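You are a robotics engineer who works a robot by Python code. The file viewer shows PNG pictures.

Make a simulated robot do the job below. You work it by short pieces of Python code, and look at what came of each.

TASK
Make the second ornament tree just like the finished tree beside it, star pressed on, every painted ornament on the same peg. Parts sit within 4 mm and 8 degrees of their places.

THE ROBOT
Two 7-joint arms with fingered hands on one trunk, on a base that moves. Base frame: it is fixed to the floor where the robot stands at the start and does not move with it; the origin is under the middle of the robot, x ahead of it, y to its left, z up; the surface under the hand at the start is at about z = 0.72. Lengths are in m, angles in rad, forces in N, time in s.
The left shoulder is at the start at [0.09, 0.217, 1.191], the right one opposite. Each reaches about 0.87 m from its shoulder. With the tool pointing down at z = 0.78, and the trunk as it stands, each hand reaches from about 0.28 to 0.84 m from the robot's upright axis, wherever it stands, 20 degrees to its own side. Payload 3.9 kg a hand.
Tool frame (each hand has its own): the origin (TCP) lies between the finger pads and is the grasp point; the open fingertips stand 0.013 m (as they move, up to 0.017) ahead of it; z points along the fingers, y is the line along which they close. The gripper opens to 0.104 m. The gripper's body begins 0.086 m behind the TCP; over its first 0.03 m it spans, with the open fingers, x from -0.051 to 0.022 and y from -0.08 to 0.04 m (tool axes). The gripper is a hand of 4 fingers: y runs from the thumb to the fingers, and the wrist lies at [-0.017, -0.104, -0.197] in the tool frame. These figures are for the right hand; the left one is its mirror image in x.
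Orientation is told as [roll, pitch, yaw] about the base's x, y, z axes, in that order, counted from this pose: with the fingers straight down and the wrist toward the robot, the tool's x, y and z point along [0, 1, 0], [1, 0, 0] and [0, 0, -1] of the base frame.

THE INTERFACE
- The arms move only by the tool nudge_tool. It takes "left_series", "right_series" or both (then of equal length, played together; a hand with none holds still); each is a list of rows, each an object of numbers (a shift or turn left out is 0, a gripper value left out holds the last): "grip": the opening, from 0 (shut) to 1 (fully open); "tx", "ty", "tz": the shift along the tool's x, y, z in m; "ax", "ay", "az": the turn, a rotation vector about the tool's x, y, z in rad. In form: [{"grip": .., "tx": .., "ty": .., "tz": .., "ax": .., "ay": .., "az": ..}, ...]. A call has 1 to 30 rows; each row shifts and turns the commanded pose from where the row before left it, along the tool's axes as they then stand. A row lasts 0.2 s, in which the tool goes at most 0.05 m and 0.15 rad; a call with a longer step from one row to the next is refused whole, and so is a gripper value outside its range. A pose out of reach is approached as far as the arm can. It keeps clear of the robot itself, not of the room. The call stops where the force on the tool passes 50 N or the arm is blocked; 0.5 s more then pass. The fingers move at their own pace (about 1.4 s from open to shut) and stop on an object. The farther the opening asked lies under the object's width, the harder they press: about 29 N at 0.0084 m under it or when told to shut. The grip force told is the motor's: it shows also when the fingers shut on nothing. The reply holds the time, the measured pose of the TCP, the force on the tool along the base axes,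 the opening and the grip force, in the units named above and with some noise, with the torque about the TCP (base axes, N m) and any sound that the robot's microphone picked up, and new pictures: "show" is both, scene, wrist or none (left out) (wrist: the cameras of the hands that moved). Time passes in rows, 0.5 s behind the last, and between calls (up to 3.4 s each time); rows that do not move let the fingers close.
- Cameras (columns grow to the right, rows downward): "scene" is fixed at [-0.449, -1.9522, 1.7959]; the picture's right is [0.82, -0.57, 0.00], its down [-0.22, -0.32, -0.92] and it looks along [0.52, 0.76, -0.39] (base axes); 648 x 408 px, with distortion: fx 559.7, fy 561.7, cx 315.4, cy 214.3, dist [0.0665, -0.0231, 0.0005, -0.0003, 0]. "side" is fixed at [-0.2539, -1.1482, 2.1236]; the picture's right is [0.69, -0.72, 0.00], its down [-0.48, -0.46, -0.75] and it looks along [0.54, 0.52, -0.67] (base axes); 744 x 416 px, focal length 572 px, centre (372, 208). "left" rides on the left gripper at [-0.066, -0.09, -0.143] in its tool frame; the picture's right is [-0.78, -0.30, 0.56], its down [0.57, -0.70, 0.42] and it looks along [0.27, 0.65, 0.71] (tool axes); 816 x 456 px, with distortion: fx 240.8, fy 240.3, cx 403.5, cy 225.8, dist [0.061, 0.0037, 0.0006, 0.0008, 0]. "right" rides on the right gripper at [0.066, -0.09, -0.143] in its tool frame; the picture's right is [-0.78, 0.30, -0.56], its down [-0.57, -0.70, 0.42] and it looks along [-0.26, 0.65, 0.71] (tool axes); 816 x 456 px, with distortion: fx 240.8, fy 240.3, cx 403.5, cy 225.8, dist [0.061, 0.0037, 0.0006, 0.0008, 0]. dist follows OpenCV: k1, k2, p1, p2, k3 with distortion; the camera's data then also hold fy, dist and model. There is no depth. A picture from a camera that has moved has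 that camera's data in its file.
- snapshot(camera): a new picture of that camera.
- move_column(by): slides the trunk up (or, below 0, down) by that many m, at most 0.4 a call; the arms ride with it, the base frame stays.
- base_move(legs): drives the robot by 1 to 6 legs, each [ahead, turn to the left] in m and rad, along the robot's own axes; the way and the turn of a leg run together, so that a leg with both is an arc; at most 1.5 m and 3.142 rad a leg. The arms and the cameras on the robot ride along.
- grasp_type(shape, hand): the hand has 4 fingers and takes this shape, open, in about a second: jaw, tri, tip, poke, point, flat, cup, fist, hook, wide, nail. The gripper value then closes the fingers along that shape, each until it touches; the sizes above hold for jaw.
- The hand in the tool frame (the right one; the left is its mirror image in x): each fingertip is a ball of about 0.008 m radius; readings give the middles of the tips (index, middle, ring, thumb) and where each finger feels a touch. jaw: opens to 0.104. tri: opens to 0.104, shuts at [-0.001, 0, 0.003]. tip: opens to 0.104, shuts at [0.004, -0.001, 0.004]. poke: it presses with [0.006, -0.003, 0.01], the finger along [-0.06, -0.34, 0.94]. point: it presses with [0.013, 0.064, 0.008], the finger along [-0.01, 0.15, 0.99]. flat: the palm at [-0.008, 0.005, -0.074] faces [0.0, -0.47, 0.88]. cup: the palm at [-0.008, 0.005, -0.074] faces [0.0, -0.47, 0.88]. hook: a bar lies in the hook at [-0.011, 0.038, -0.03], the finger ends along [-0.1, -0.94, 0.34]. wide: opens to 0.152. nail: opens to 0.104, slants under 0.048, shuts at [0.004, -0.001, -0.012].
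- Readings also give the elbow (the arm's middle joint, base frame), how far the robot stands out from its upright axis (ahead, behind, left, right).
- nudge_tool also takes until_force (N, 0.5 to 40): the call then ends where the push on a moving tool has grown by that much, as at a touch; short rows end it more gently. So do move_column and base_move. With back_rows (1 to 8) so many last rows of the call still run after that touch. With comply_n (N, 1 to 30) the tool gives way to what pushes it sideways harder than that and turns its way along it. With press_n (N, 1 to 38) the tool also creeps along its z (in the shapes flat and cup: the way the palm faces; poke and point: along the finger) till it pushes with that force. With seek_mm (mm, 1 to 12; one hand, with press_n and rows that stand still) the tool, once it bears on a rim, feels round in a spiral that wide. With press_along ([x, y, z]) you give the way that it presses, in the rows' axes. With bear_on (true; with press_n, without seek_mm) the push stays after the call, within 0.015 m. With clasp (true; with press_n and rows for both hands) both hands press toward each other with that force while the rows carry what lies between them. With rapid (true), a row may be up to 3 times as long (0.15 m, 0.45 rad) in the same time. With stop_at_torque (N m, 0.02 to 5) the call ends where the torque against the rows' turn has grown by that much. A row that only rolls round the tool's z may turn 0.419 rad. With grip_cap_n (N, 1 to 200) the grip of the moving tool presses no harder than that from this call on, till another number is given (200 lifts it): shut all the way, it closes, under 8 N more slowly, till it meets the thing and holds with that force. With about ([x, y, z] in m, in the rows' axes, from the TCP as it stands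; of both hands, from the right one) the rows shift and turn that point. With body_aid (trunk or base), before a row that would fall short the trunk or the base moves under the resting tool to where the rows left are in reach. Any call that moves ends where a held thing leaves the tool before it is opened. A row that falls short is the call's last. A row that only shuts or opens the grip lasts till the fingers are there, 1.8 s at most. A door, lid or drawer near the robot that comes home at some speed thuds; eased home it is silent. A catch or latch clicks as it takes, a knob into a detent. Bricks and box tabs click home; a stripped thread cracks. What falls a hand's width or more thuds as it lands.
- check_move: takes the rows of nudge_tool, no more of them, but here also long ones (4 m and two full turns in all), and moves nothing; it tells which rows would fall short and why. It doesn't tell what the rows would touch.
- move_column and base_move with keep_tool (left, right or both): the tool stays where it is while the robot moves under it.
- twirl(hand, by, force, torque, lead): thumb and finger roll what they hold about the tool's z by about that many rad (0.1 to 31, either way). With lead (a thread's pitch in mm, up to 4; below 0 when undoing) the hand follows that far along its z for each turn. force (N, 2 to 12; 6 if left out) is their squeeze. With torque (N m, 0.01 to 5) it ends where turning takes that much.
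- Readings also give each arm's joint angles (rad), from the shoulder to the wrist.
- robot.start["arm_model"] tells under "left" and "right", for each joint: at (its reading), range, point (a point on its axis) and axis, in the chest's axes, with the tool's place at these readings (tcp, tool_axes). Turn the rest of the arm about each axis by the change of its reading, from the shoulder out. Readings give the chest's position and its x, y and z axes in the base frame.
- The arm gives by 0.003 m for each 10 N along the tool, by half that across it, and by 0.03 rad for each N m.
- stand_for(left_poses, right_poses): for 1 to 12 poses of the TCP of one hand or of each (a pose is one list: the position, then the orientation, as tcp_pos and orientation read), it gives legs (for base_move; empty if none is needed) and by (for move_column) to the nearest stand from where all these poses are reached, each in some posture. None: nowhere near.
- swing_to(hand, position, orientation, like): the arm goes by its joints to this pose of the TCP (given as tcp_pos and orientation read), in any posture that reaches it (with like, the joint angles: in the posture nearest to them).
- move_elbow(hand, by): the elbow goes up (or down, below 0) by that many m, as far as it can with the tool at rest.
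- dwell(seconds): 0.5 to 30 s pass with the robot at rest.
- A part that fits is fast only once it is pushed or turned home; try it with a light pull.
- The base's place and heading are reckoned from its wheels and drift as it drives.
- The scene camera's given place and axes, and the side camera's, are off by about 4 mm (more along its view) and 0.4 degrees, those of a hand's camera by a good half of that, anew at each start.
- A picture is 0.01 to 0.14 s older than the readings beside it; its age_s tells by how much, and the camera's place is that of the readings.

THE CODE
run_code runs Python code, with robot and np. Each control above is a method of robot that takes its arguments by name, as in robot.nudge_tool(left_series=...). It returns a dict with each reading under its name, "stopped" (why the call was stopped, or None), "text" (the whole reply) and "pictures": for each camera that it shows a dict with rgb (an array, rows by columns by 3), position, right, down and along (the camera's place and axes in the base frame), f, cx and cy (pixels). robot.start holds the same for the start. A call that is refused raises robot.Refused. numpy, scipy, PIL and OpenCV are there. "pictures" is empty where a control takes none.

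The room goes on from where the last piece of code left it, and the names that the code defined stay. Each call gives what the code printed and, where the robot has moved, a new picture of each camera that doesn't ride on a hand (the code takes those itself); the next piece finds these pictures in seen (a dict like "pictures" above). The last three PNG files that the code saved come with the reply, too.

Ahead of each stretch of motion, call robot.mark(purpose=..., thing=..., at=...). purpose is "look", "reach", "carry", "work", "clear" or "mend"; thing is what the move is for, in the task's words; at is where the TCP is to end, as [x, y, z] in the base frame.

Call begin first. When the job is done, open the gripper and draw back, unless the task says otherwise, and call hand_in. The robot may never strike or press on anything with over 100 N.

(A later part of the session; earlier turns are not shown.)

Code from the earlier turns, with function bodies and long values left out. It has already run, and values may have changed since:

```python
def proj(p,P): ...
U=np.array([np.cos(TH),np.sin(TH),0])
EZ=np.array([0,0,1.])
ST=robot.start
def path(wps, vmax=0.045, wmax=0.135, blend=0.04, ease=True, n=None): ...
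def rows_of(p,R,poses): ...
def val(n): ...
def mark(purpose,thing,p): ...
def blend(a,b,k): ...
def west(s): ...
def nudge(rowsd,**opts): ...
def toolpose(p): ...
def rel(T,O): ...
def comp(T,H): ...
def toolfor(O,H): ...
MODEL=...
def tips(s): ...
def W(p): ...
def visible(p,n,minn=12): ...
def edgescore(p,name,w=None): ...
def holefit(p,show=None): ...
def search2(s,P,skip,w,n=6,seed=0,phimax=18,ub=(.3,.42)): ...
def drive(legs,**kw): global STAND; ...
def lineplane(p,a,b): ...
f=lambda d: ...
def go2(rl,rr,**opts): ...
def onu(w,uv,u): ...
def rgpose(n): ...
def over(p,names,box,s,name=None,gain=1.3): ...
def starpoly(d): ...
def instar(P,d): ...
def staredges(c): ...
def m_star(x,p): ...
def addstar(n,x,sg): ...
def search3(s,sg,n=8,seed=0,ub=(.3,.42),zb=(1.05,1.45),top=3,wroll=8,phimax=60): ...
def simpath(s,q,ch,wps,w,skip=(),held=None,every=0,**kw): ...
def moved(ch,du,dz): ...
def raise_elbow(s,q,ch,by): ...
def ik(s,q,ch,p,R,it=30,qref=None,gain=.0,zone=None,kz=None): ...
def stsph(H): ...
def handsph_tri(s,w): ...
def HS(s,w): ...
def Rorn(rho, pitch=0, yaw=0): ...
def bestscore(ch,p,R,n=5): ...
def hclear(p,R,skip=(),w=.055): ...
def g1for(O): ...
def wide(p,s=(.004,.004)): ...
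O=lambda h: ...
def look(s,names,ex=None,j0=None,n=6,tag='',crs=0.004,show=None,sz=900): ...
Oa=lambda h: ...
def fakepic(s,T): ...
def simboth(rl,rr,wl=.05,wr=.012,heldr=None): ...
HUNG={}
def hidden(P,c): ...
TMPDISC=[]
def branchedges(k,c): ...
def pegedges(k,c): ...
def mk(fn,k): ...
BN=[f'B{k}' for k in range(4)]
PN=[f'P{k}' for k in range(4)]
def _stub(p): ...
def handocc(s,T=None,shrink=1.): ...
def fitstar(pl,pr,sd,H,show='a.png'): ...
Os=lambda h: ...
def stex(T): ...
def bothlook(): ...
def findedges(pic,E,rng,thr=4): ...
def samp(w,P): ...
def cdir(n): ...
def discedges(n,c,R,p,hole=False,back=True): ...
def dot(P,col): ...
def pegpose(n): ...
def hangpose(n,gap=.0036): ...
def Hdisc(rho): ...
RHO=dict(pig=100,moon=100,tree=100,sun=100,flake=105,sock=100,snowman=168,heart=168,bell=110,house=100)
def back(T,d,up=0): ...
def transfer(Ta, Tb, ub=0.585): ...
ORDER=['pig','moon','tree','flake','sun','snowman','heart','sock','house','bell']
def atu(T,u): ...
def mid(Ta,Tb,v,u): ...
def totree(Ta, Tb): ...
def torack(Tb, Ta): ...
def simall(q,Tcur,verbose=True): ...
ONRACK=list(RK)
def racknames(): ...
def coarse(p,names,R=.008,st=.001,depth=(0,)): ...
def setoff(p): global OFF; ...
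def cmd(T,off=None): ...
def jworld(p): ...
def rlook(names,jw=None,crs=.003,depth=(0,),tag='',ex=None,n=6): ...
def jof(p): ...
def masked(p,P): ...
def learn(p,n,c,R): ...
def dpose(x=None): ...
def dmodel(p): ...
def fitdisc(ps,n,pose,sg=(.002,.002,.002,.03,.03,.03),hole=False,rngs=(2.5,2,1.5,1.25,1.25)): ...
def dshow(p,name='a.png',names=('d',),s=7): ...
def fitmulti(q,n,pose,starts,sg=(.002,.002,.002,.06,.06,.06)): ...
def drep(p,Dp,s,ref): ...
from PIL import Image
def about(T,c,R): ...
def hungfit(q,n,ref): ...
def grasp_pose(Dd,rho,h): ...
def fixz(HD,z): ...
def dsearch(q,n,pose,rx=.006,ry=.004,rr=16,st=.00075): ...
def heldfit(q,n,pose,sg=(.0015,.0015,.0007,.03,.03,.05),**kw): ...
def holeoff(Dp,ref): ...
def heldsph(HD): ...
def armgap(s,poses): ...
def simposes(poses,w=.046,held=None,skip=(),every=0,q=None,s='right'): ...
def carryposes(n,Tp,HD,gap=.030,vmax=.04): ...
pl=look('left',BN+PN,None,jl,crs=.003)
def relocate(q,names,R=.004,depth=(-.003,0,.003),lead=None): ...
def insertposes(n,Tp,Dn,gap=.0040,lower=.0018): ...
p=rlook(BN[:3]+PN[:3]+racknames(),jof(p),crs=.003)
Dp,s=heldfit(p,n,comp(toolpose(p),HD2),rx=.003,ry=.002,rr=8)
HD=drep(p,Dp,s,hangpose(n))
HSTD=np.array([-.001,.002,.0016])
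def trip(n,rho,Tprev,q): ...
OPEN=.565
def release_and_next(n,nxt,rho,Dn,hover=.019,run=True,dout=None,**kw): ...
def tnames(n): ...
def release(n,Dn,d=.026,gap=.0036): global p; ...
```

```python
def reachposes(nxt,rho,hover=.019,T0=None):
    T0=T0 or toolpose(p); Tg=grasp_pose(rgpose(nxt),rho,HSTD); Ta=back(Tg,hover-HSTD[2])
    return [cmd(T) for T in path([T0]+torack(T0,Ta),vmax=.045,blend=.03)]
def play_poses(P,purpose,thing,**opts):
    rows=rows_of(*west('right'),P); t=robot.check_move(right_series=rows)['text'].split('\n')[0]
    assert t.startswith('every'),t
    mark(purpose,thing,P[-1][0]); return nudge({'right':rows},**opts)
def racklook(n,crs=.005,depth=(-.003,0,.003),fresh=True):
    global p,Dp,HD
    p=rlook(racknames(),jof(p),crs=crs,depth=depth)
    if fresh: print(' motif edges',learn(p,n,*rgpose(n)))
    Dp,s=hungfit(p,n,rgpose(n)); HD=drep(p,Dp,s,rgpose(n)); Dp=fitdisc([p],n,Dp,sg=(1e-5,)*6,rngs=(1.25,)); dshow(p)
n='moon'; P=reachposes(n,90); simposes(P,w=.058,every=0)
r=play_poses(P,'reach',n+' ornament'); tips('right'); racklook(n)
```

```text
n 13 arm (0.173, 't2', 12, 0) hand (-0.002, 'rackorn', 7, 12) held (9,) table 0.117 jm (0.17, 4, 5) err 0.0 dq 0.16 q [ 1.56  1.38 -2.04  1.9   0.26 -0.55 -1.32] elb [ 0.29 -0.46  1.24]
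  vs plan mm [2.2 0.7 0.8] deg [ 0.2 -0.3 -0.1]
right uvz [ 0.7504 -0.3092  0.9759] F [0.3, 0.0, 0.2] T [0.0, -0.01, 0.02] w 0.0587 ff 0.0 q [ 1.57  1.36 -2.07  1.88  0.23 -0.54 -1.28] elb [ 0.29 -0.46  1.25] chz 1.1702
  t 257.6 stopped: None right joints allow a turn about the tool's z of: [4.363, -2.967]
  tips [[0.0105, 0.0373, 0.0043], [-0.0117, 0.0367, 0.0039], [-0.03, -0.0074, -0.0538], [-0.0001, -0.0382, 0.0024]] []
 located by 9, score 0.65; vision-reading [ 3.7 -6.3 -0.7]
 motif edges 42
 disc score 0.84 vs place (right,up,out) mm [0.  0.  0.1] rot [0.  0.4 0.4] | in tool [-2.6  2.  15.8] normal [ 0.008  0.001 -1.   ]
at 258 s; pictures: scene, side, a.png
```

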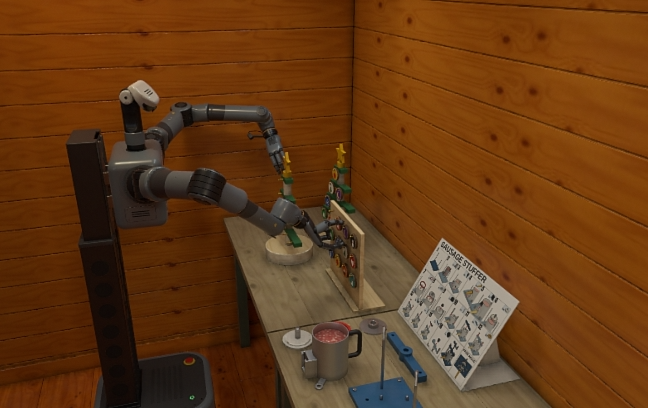

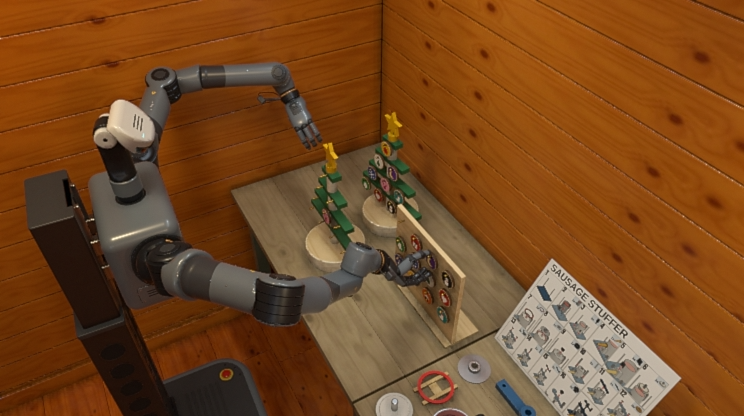

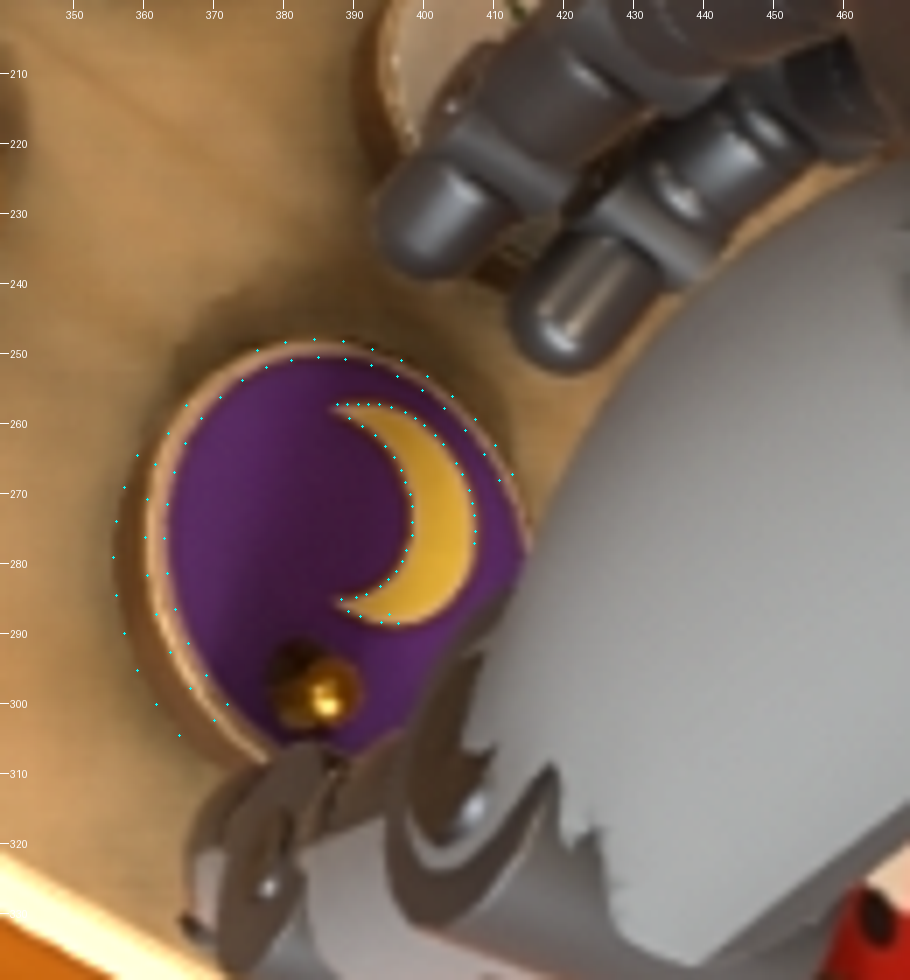

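```python
HG=np.array([-.0002,.0020,.0021])
def inposes(Dd,rho,h):
    Tp=toolpose(p); Tg=grasp_pose((Dd[0],rgpose(n)[1]),rho,h); d=rel(Tp,Dd)[0][2]-h[2]; z=Tg[1][:,2]; b=lambda x:(Tg[0]-z*x,Tg[1])
    return [cmd(T) for T in [blend(Tp,b(.0095),.6) if d>.0115 else b(d-.0005),b(.0085),b(.0035),b(.0008),Tg]]
P=inposes(Dp,90,HG); rows=rows_of(*west('right'),P); rows[2]['grip']=.535
mark('reach',n+' ornament',P[-1][0]); r=nudge({'right':rows}); tips('right')
racklook(n,crs=.002,depth=(0,),fresh=False)
```

```text
vs plan mm [ 0.5  0.9 -0.1] deg [-0.2 -0.1  0.3]
right uvz [ 0.7631 -0.3063  0.9752] F [0.5, 0.4, -0.8] T [0.04, 0.02, 0.02] w 0.0545 ff 0.1 q [ 1.57  1.32 -2.06  1.83  0.26 -0.51 -1.29] elb [ 0.3  -0.45  1.24] chz 1.1703
  t 258.7 stopped: None right joints allow a turn about the tool's z of: [5.061, -2.967]
  tips [[0.0105, 0.0354, 0.0041], [-0.0105, 0.0354, 0.0049], [-0.03, -0.0074, -0.0538], [-0.0001, -0.0364, 0.0027]] []
 located by 8, score 0.65; vision-reading [ 4.4 -6.3 -0.4]
 disc score 0.77 vs place (right,up,out) mm [ 0.1 -0.   0.1] rot [-0.1 -0.  -0.5] | in tool [0.4 1.7 2.4] normal [-0.007 -0.002 -1.   ]
at 259 s; pictures: scene, side, a.png
```

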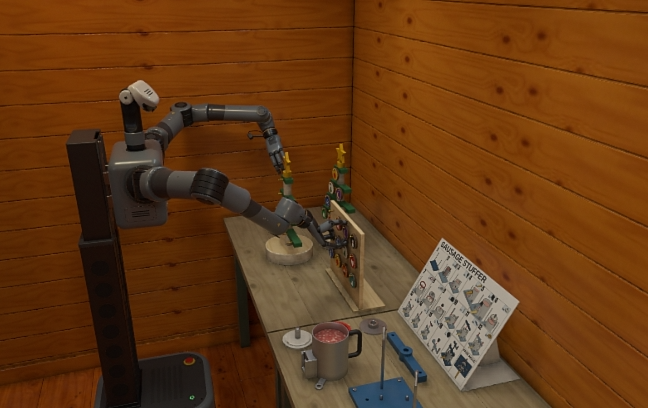

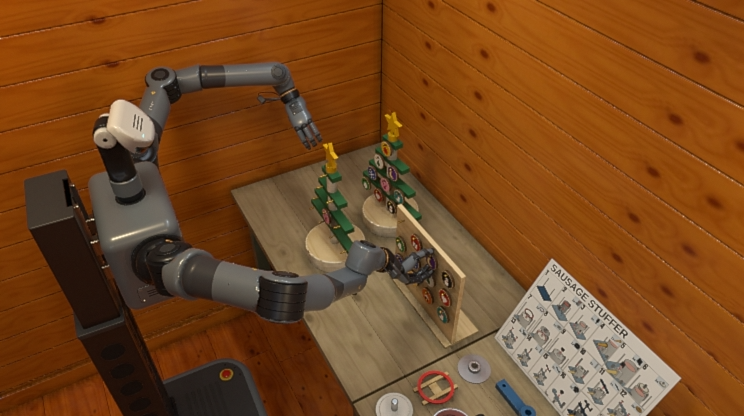

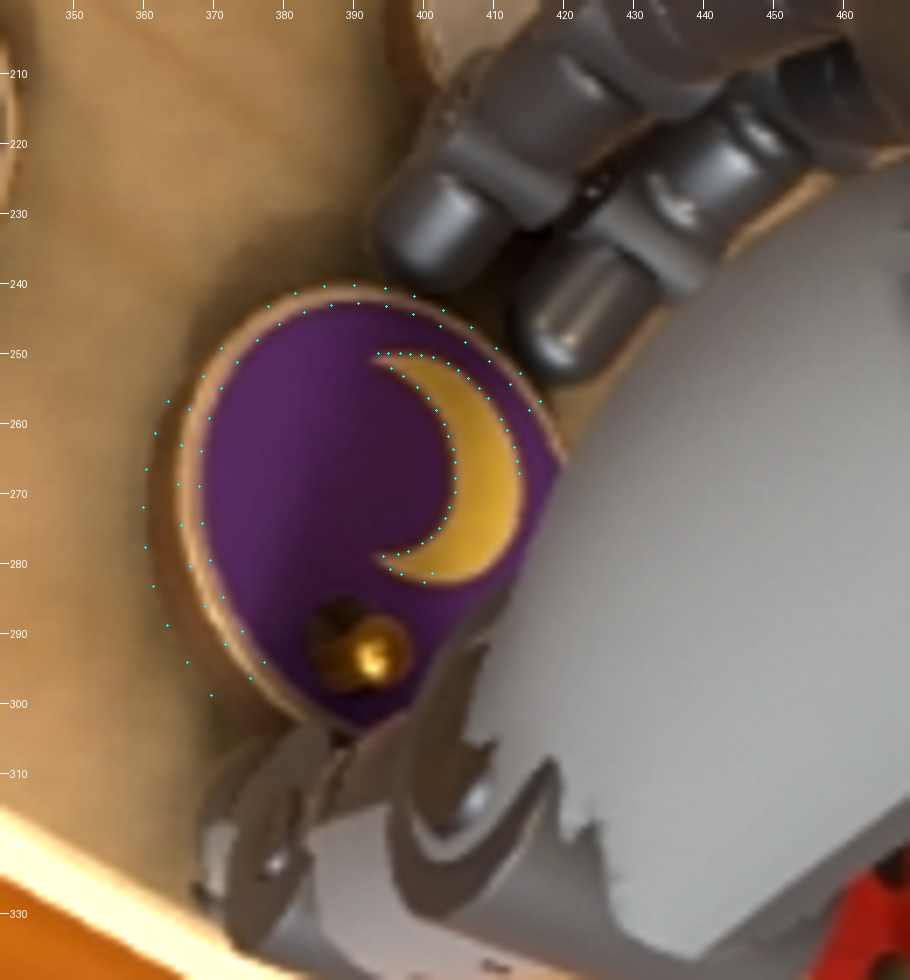

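```python
def heldlook(n,ref,names=None,crs=.002,depth=(0,),show=True,**kw):
    global p,Dp,HD
    p=rlook(names or racknames(),jof(p),crs=crs,depth=depth)
    Dp,s=heldfit(p,n,comp(toolpose(p),HD),**kw); HD=drep(p,Dp,s,ref); print(' hole vs peg',holeoff(Dp,ref))
    if show: dshow(p)
def close_lift(n,pre=[],T0=None,grip=.40):
    T0=T0 or west('right'); T1=(T0[0]+EZ*.0024,T0[1])
    r=nudge({'right':pre+[{'grip':grip}]+rows_of(*T0,[blend(T0,T1,.65),T1])},grip_cap_n=5); tips('right')
mark('reach',n+' ornament',west('right')[0]); close_lift(n); heldlook(n,rgpose(n))
```

```text
vs plan mm [ 0.  -0.9  0.7] deg [-0.1 -0.   0.1]
right uvz [ 0.7628 -0.3078  0.9784] F [0.2, 1.0, 0.0] T [0.03, -0.01, -0.02] w 0.0461 ff 4.6 q [ 1.58  1.33 -2.06  1.84  0.26 -0.51 -1.3 ] elb [ 0.3  -0.45  1.24] chz 1.1703
  t 260.1 stopped: None right_touch: [[0.0096, 0.0248, 0.0041], [-0.0073, 0.0245, 0.0037], -, [-0.0002, -0.0265, 0.0032]] right joints allow a turn about the tool's z of: [5.061, -2.967]
  tips [[0.01, 0.0311, 0.0039], [-0.0123, 0.0299, 0.004], [-0.0301, -0.0071, -0.0609], [0.0001, -0.032, 0.0032]] ['right_touch: [[0.0096, 0.0248, 0.0041], [-0.0073, 0.0245, 0.0037], None, [-0.0002, -0.0265, 0.0032]]']
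 located by 8, score 0.61; vision-reading [ 5.  -4.7 -1.4]
 disc score 0.8 vs place (right,up,out) mm [0.3 1.8 0.1] rot [ 0.7 -1.  -0.7] | in tool [0.7 2.1 2. ] normal [-0.026  0.012 -1.   ]
 hole vs peg [ 0.5 -0.7  0.3]
at 260 s; pictures: scene, side, a.png
```

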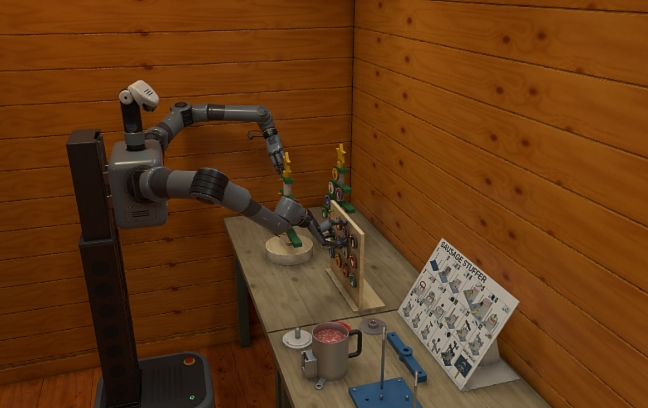

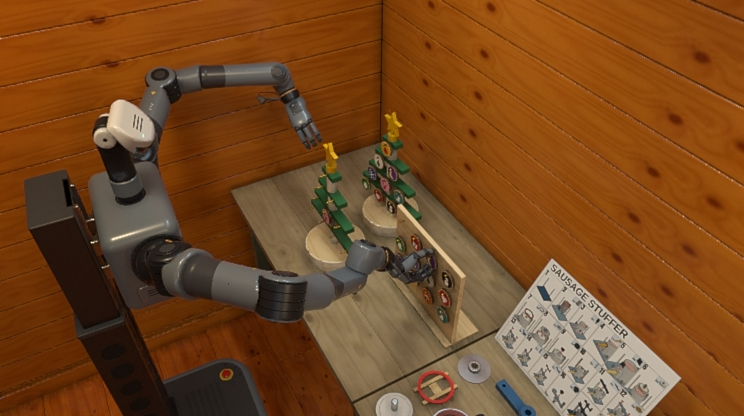

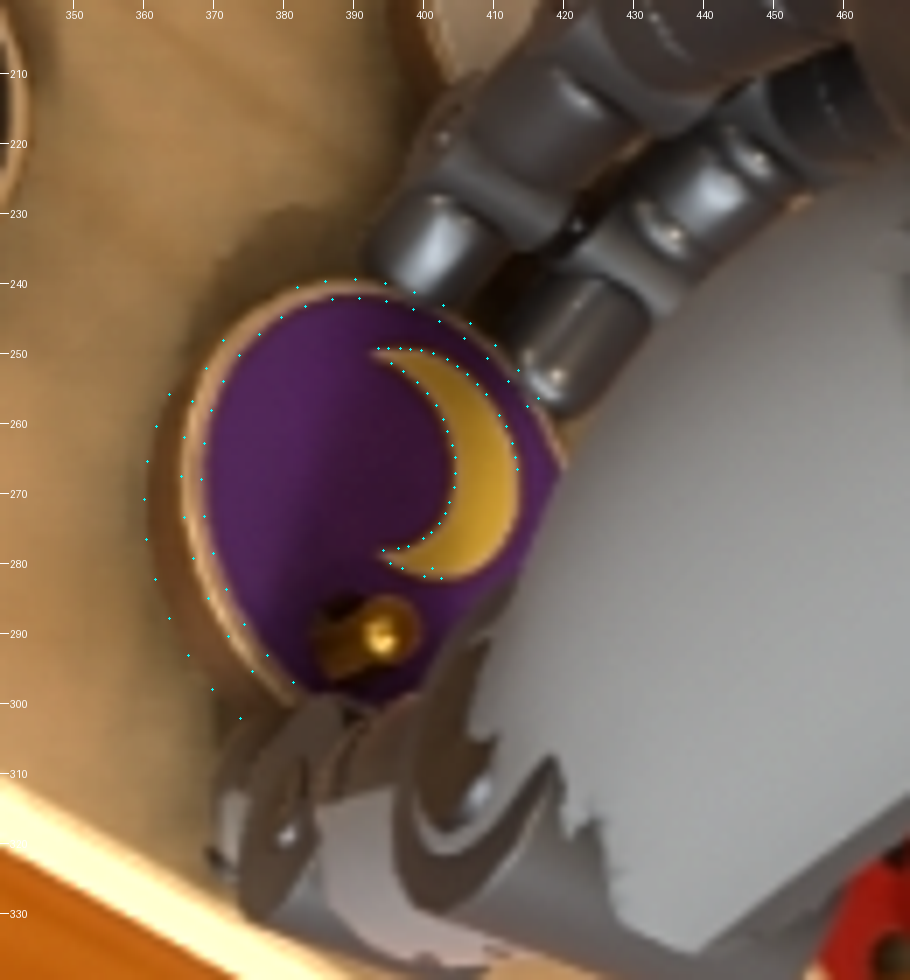

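```python
def carry(n,gap=.031,run=True,every=0):
    global p,pl,Dp,HD
    Tp=toolpose(p); P=[cmd(T) for T in carryposes(n,Tp,HD,gap)]
    simposes(P[4:],held=heldsph(HD),every=every); print(' other arm',armgap('right',P))
    if not run: return
    play_poses(P,'carry',n+' ornament'); tips('right'); ONRACK.remove(n); treelook(n,gap)
def treelook(n,gap,crs=.005,depth=(-.003,0,.003),left=True):
    global p,pl,Dp,HD
    TMPDISC[:]=[hangpose(n,gap)]
    heldlook(n,hangpose(n),BN+PN+racknames(),crs=crs,depth=depth,show=False,rx=.003,ry=.002,rr=6)
    print(' ',{k:round(float(edgescore(p,k)),2) for k in BN+PN if visible(p,k)})
    if left:
        TMPDISC[:]=[Dp]; pl=look('left',BN+PN,None,val(pl['id']).copy(),crs=0)
        D2=fitdisc([p,pl],n,Dp,sg=(.001,.001,.001,.02,.02,.02),rngs=(1.5,1.25,1.25)); print(' with left camera: hole vs peg',holeoff(D2,hangpose(n)),'score',round(edgescore(pl,'d'),2))
    over(p,BN+PN+['d'],(250,160,520,400),4,'a.png')
carry('moon')
```

```text
n 13 arm (0.163, 't1', 12, 12) hand (0.013, 't2', 44, 12) held (0.013, 't2', 1, 12) table 0.192 jm (0.12, 4, 6) err 0.0 dq 0.15 q [ 1.61  0.55 -1.83  2.09  0.51 -1.46 -1.  ] elb [ 0.42 -0.27  1.21]
 other arm 0.213
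  vs plan mm [ 1.4  1.1 -0.4] deg [ 0.2 -0.  -0. ]
right uvz [0.5985 0.0413 0.9666] F [-0.4, -0.2, 0.8] T [-0.01, 0.02, 0.02] w 0.046 ff 5.0 q [ 1.59  0.54 -1.83  2.08  0.49 -1.46 -1.01] elb [ 0.42 -0.27  1.21] chz 1.1765
  t 264.0 stopped: None right_touch: [[0.0087, 0.0253, 0.0041], [-0.0079, 0.0241, 0.004], -, [0.0008, -0.0259, 0.0033]] right joints allow a turn about the tool's z of: [4.363, -1.571]
  tips [[0.01, 0.0311, 0.0039], [-0.0123, 0.0299, 0.004], [-0.0305, -0.0059, -0.0621], [0.0001, -0.032, 0.0032]] ['right_touch: [[0.0087, 0.0253, 0.0041], [-0.0079, 0.0241, 0.004], None, [0.0008, -0.0259, 0.0033]]']
 located by 16, score 0.65; vision-reading [ 2.1 -5.   1. ]
 disc score 0.83 vs place (right,up,out) mm [-1.2  4.1 29.1] rot [ 0.2 -0.5 -0.2] | in tool [0.8 1.9 1.9] normal [-0.029  0.014 -0.999]
 hole vs peg [-1.2  1.6 29.1]
  {'B0': 0.7, 'B1': 0.78, 'B2': 0.56, 'B3': 0.21, 'P0': 0.66, 'P1': 0.54}
 located by ['B0', 'B1', 'B2', 'B3', 'P0', 'P1', 'P2', 'P3'] j [ 1.7  1.1 -3.8  0.6  2.6  5. ] score 0.58
 with left camera: hole vs peg [-1.5  0.8 27.6] score 0.56
at 264 s; pictures: scene, side, a.png
```

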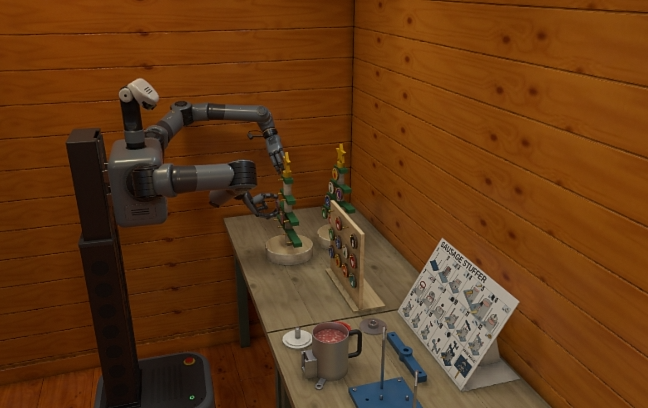

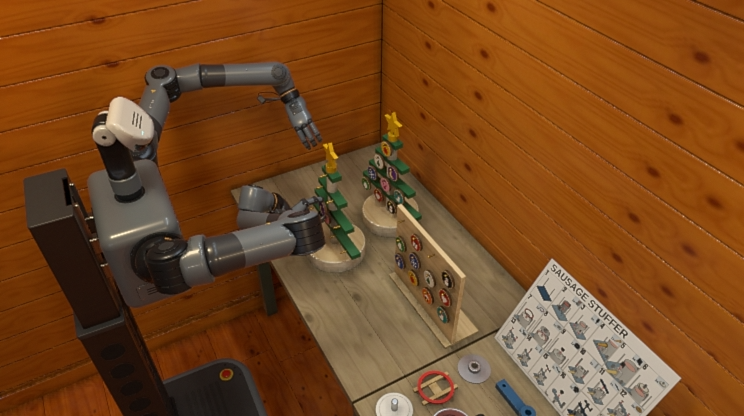

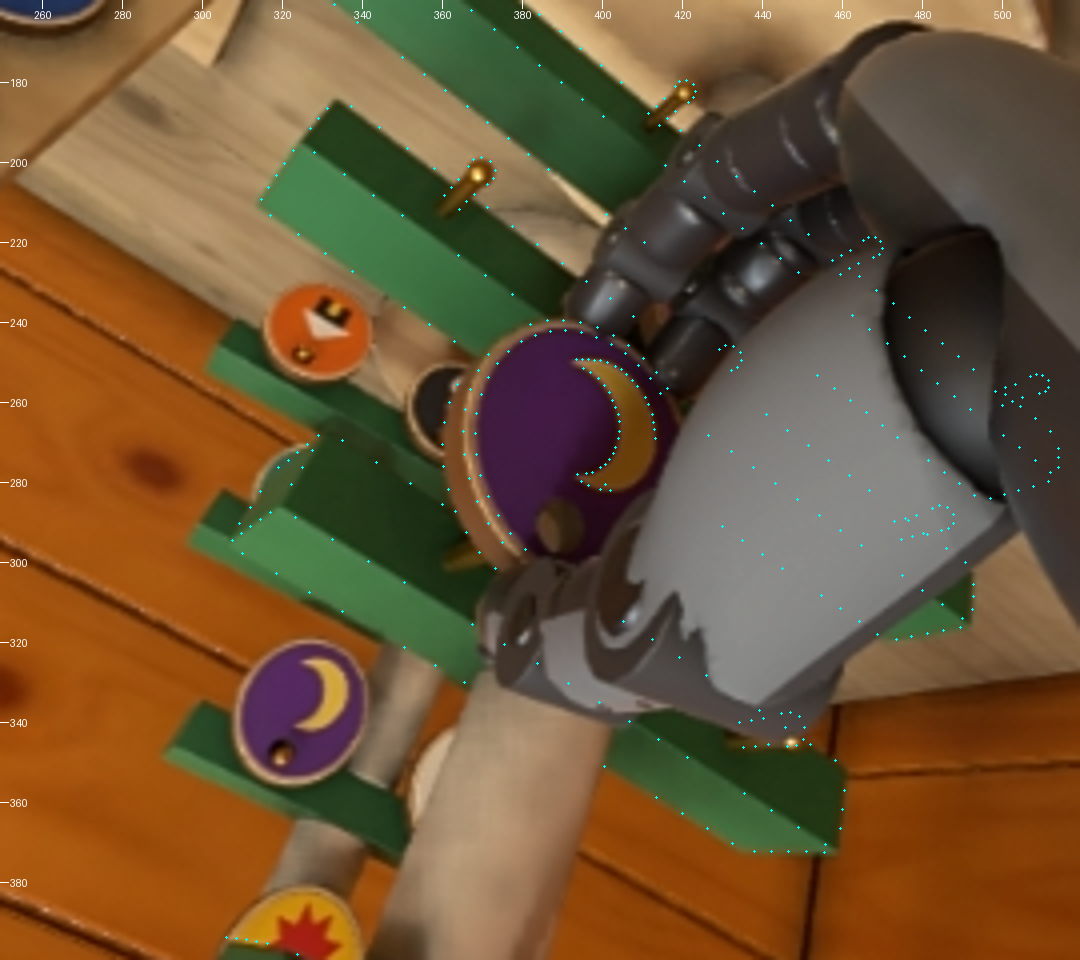

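```python
Dp=fitdisc([p],n,Dp,sg=(1e-5,)*6,rngs=(1.25,))
def leftview(name='b.png',s=12):
    uv=proj(W(pl),Dp[0][None])[0]; u,v=int(uv[0]),int(uv[1]); over(pl,BN+PN+['d'],(u-45,v-30,u+35,v+45),s,name)
leftview(); print(val('dd'))
```

```text
[0.0238 0.0261 0.0081 0.016  0.005 ]
at 264 s; pictures: b.png
```

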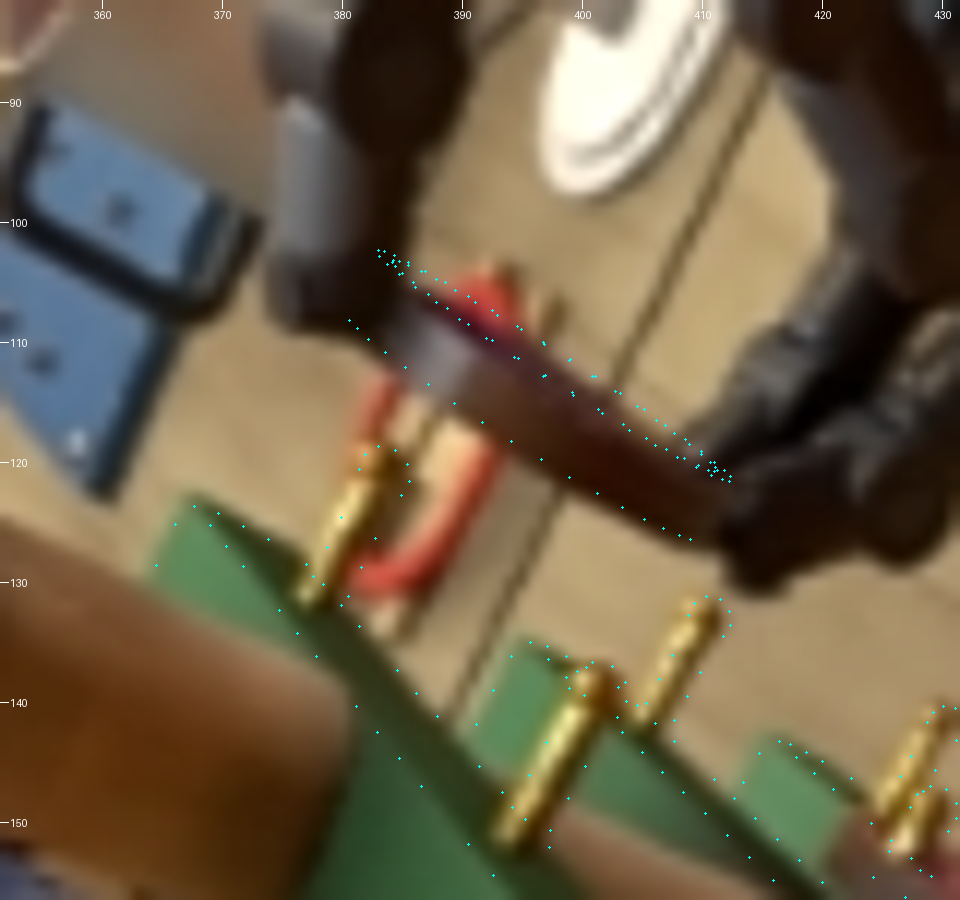

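```python
def insert(n,Dn=None,gap=.0038):
    global p,Dp,HD
    P=[cmd(T) for T in insertposes(n,toolpose(p),Dn or Dp,gap=gap)]
    mark('carry',n+' ornament',P[-1][0]); r=nudge({'right':rows_of(*west('right'),P)},until_force=2); tips('right')
    TMPDISC[:]=[hangpose(n)]; heldlook(n,hangpose(n),BN+PN+racknames(),crs=.003,rx=.003,ry=.002,rr=6); return r
r=insert(n,(Dp[0]-EZ*.0002+U*.0004,Dp[1]))
```

```text
vs plan mm [ 0.4 -0.6  0.2] deg [ 0.1 -0.  -0.1]
right uvz [0.6265 0.0384 0.9639] F [-0.6, 0.5, -1.4] T [0.05, -0.01, 0.0] w 0.046 ff 4.8 q [ 1.58  0.55 -1.83  2.    0.49 -1.39 -1.05] elb [ 0.42 -0.27  1.21] chz 1.1764
  t 266.1 stopped: None right_touch: [[0.0091, 0.0247, 0.0034], [-0.0077, 0.0241, 0.0035], -, [-0.0004, -0.0258, 0.0026]] right joints allow a turn about the tool's z of: [4.189, -1.745]
  tips [[0.01, 0.0311, 0.0039], [-0.0123, 0.0299, 0.004], [-0.0305, -0.0059, -0.0621], [0.0001, -0.032, 0.0032]] ['right_touch: [[0.0091, 0.0247, 0.0034], [-0.0077, 0.0241, 0.0035], None, [-0.0004, -0.0258, 0.0026]]']
 located by 15, score 0.66; vision-reading [ 2.6 -4.4  0.4]
 disc score 0.82 vs place (right,up,out) mm [0.6 0.9 0.6] rot [ 0.2 -0.5 -0.5] | in tool [0.8 1.9 1.9] normal [-0.03   0.013 -0.999]
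 hole vs peg [ 0.8 -1.6  0.6]
at 266 s; pictures: scene, side, a.png
```

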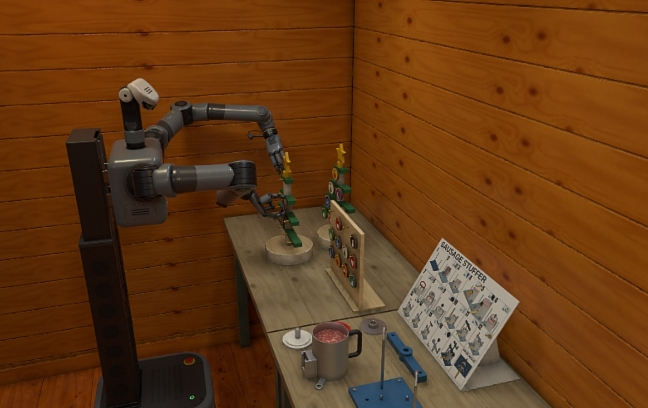

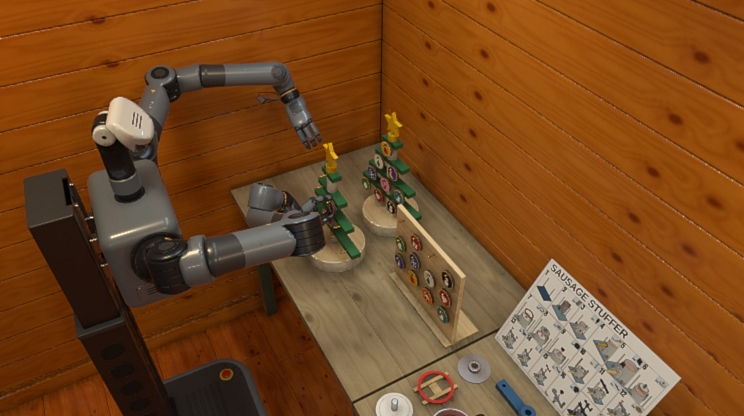

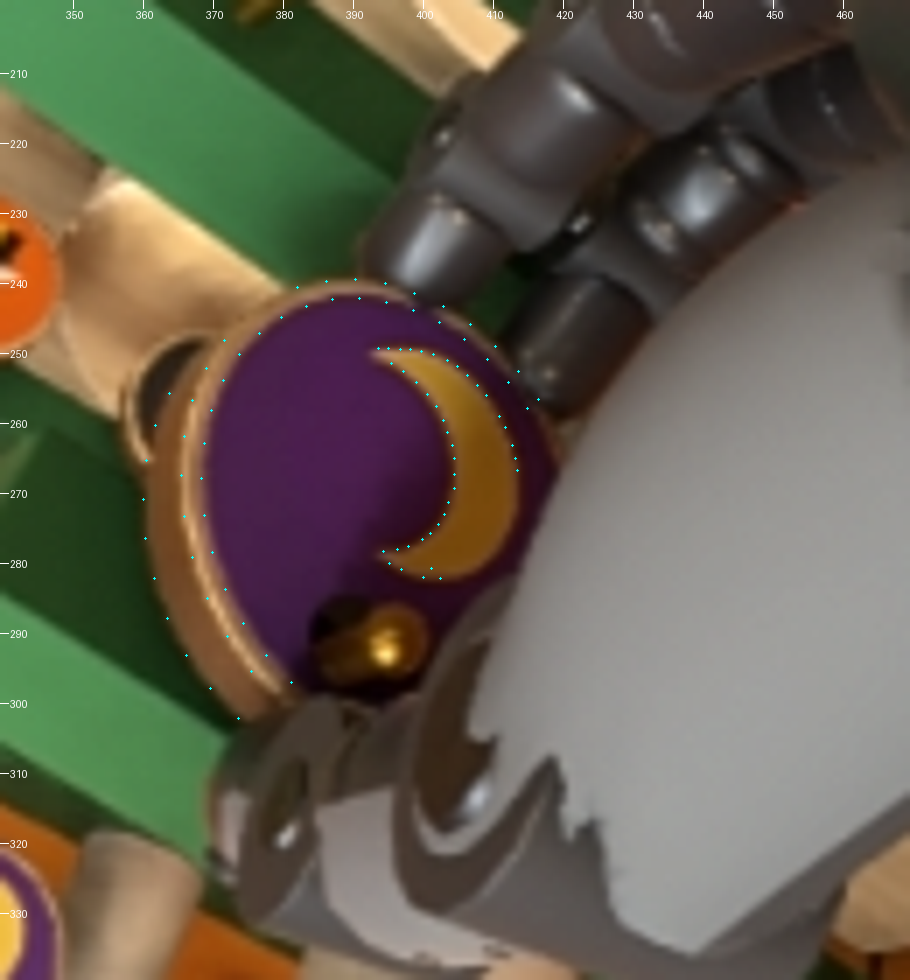

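```python
OPEN=.55
Dq=release('moon',Dp); Image.open('a.png').save('b.png')
n='tree'; P=reachposes(n,90,hover=.020); simposes(P,w=.058)
```

```text
vs plan mm [-0.4 -1.2  0.3] deg [ 0.1 -0.1  0.2]
right uvz [0.5999 0.038  0.9634] F [0.2, -1.2, 0.5] T [0.03, 0.0, 0.0] w 0.0565 ff 0.1 q [ 1.58  0.55 -1.83  2.08  0.48 -1.45 -1.01] elb [ 0.42 -0.27  1.2 ] chz 1.1764
  t 268.3 stopped: None right joints allow a turn about the tool's z of: [4.363, -1.571]
 located by 15, score 0.69; vision-reading [ 3.4 -4.3  0.8]
 disc score 0.84 vs place (right,up,out) mm [1.1 0.8 0.1] rot [-0.2 -0.3  3.8] | in tool [ 1.2  1.6 28.2] normal [-0.029  0.007 -1.   ]
 n 12 arm (0.153, 'rackorn', 12, 11) hand (-0.001, 'rackorn', 7, 11) held (9,) table 0.122 jm (0.2, 4, 3) err 0.0 dq 0.13 q [ 1.42  1.22 -2.1   1.71 -0.07 -0.52 -0.98] elb [ 0.32 -0.44  1.21]
at 268 s; pictures: scene, side, a.png, b.png
```

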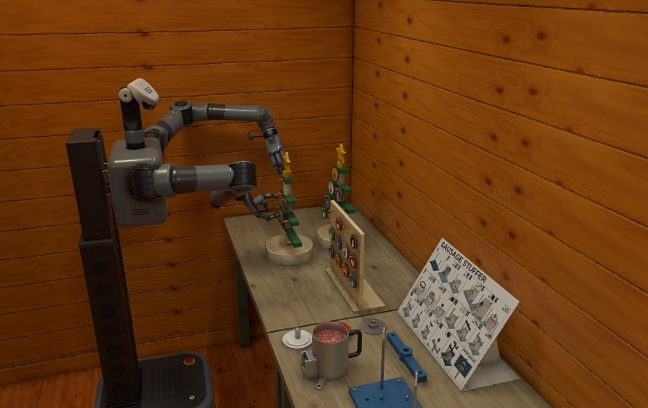

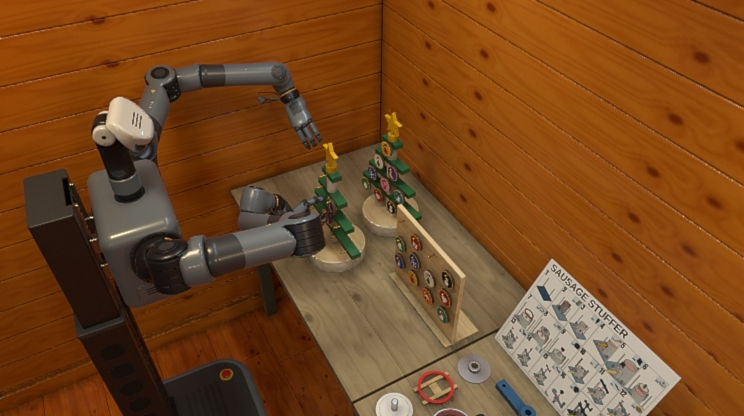

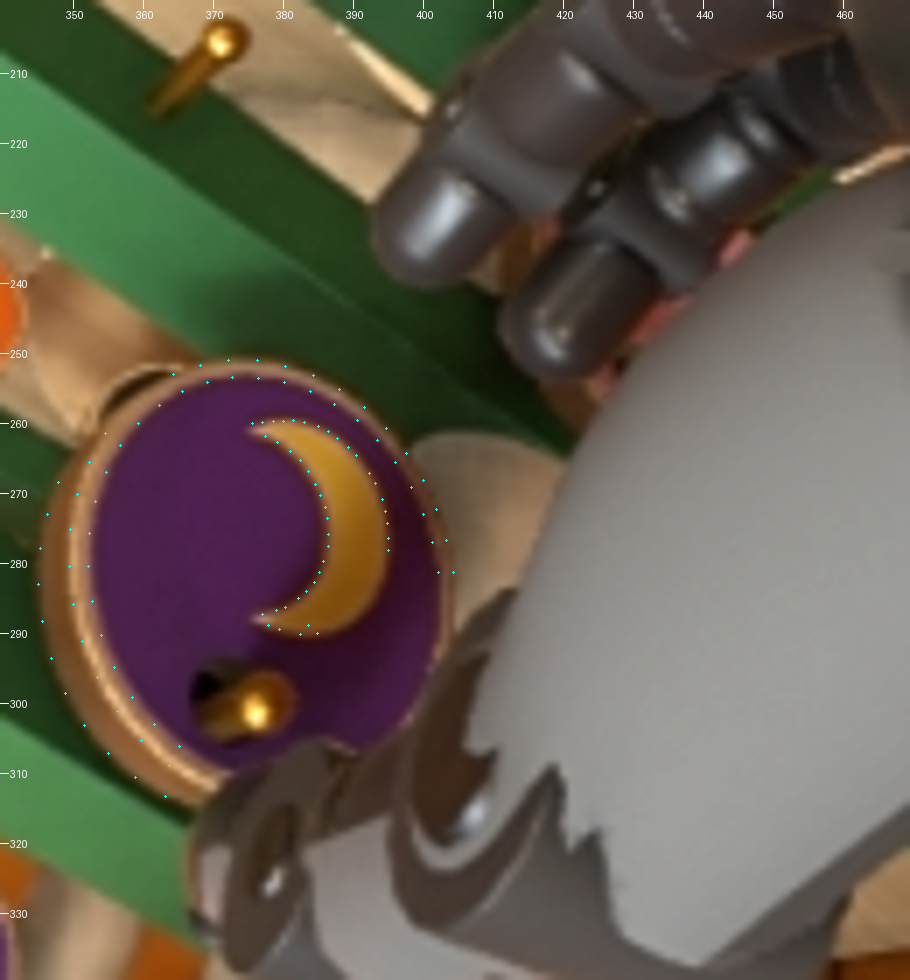

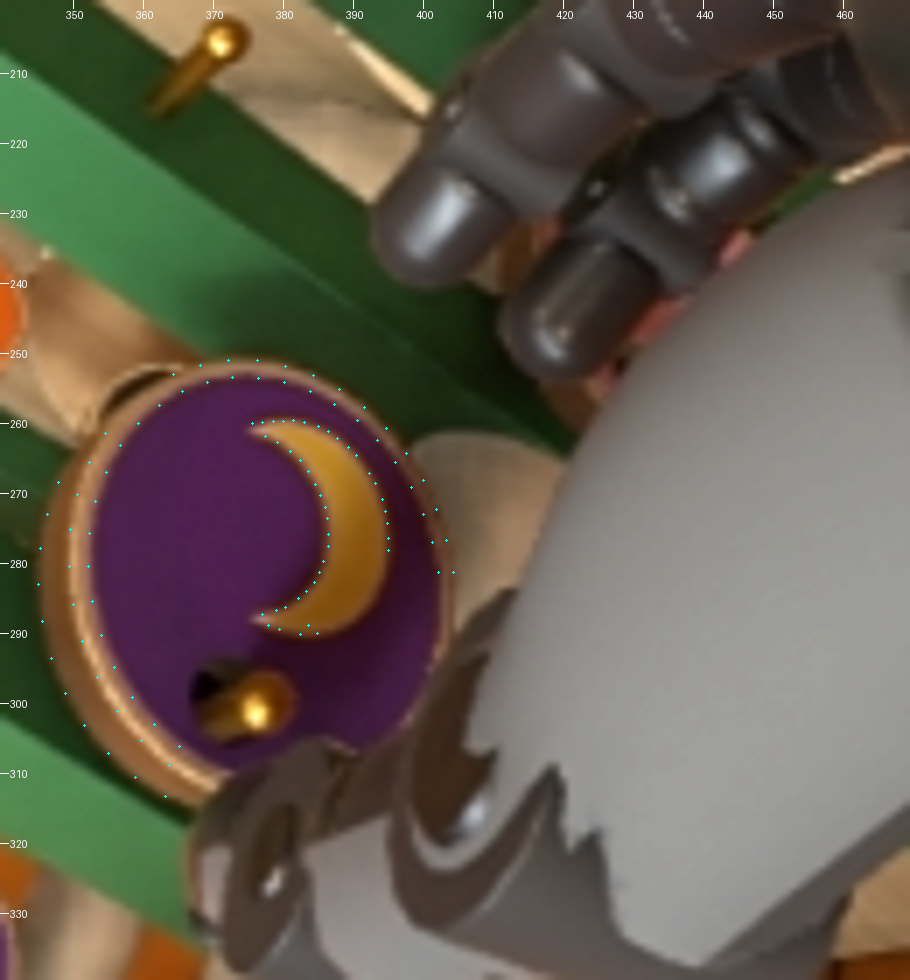

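```python
r=play_poses(P,'reach','fir tree ornament'); tips('right'); racklook(n)
```

```text
vs plan mm [-1.5  1.1  1.5] deg [-0.2  0.3 -0. ]
right uvz [ 0.7454 -0.3076  0.9005] F [0.0, -0.4, -0.3] T [-0.01, 0.01, -0.01] w 0.0565 ff 0.0 q [ 1.43  1.23 -2.09  1.73 -0.04 -0.52 -1.02] elb [ 0.32 -0.44  1.22] chz 1.1733
  t 271.1 stopped: None right joints allow a turn about the tool's z of: [4.189, -2.967]
  tips [[0.009, 0.0356, 0.0036], [-0.0108, 0.0356, 0.0041], [-0.0306, -0.0072, -0.0542], [0.0002, -0.0383, 0.0028]] []
 located by 10, score 0.67; vision-reading [ 4.4 -5.5 -1.8]
 motif edges 47
 disc score 0.8 vs place (right,up,out) mm [-0.1  0.  -0.3] rot [-0.  -0.   0.3] | in tool [-0.4  0.7 20.5] normal [ 0.001  0.004 -1.   ]
at 271 s; pictures: scene, side, a.png
```

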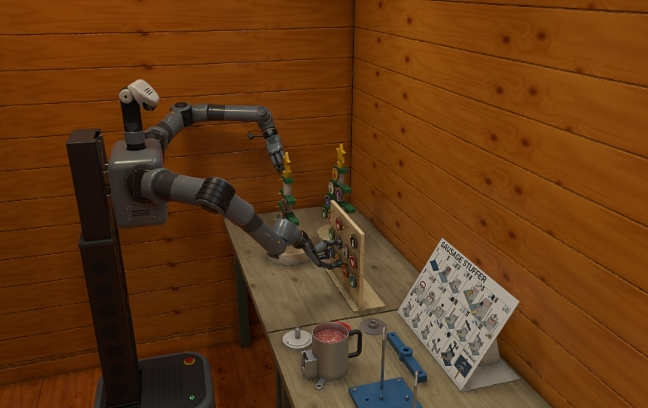

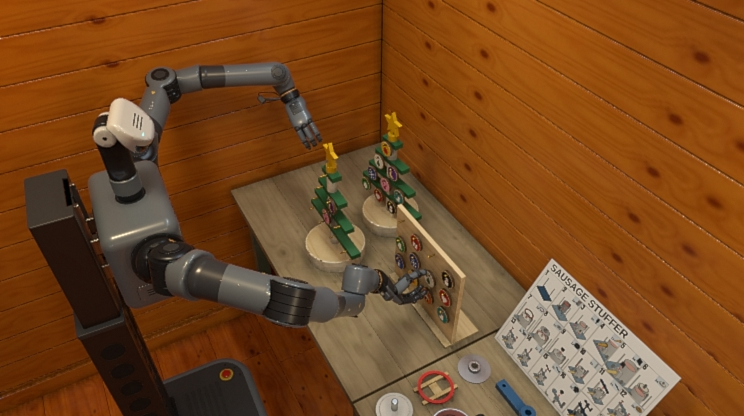

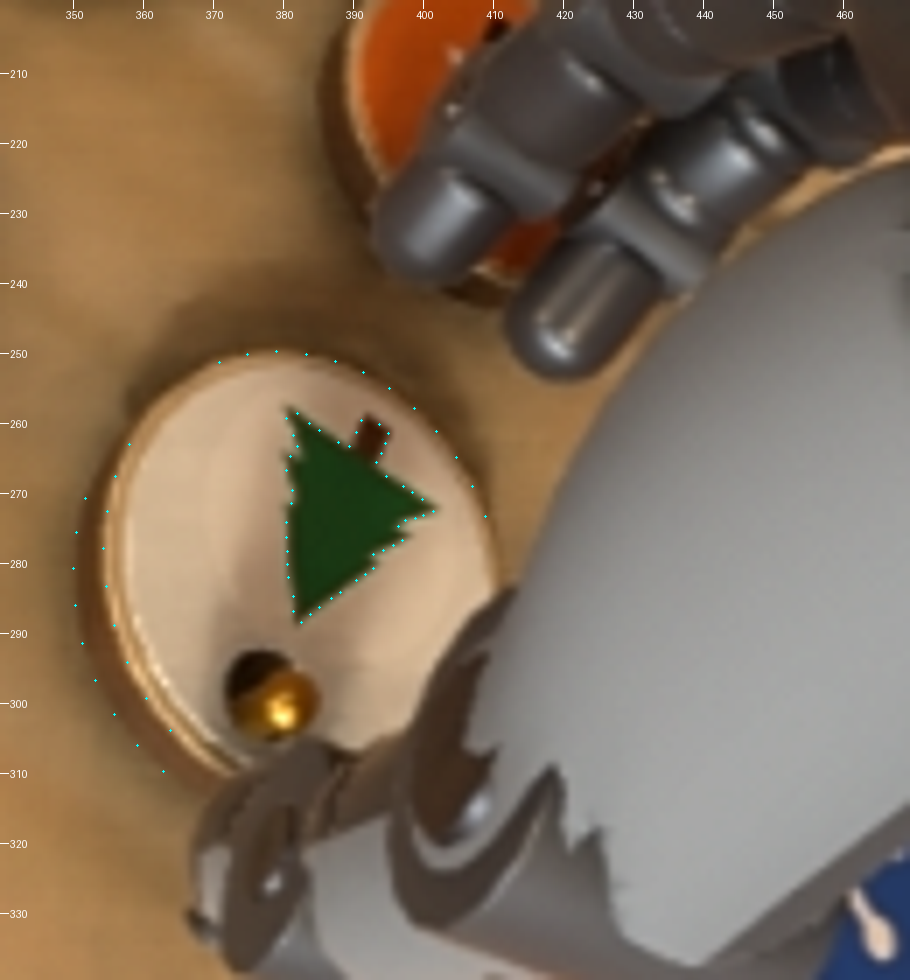

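```python
NAME={'tree':'fir tree','flake':'snowflake'}
def take(n,rho,h=None,Dd=None):
    global HD
    h=HG if h is None else np.array(h); Dd=Dd or rgpose(n); P=inposes(Dd,rho,h); rows=rows_of(*west('right'),P)
    mark('reach',NAME.get(n,n)+' ornament',P[-1][0]); close_lift(n,rows+[{}],P[-1])
    HD=rel(grasp_pose(Dd,rho,h),Dd); heldlook(n,rgpose(n))
take('tree',90,(-.0004,.0021,.0020))
```

```text
vs plan mm [ 0.6 -1.3 -0.8] deg [-0.   0.3 -0.1]
right uvz [ 0.7651 -0.3098  0.9024] F [-0.3, 0.7, -0.5] T [0.01, 0.03, 0.01] w 0.0469 ff 5.0 q [ 1.43  1.2  -2.08  1.67 -0.01 -0.48 -1.02] elb [ 0.33 -0.44  1.21] chz 1.1733
  t 273.7 stopped: None right_touch: [[0.0085, 0.0246, 0.004], [-0.0093, 0.0259, 0.0035], -, [0.0003, -0.0253, 0.0028]] right joints allow a turn about the tool's z of: [4.363, -2.967]
  tips [[0.0096, 0.031, 0.0042], [-0.0112, 0.0309, 0.0043], [-0.0297, -0.0067, -0.061], [-0.0004, -0.0322, 0.0032]] ['right_touch: [[0.0085, 0.0246, 0.004], [-0.0093, 0.0259, 0.0035], None, [0.0003, -0.0253, 0.0028]]']
 located by 9, score 0.60; vision-reading [ 3.7 -4.5 -0.5]
 disc score 0.83 vs place (right,up,out) mm [-0.4  1.  -0.4] rot [-0.5  0.5 -0.5] | in tool [-1.9  3.   1.6] normal [ 0.012 -0.005 -1.   ]
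 hole vs peg [-0.2 -1.5 -0.5]
at 274 s; pictures: scene, side, a.png
```

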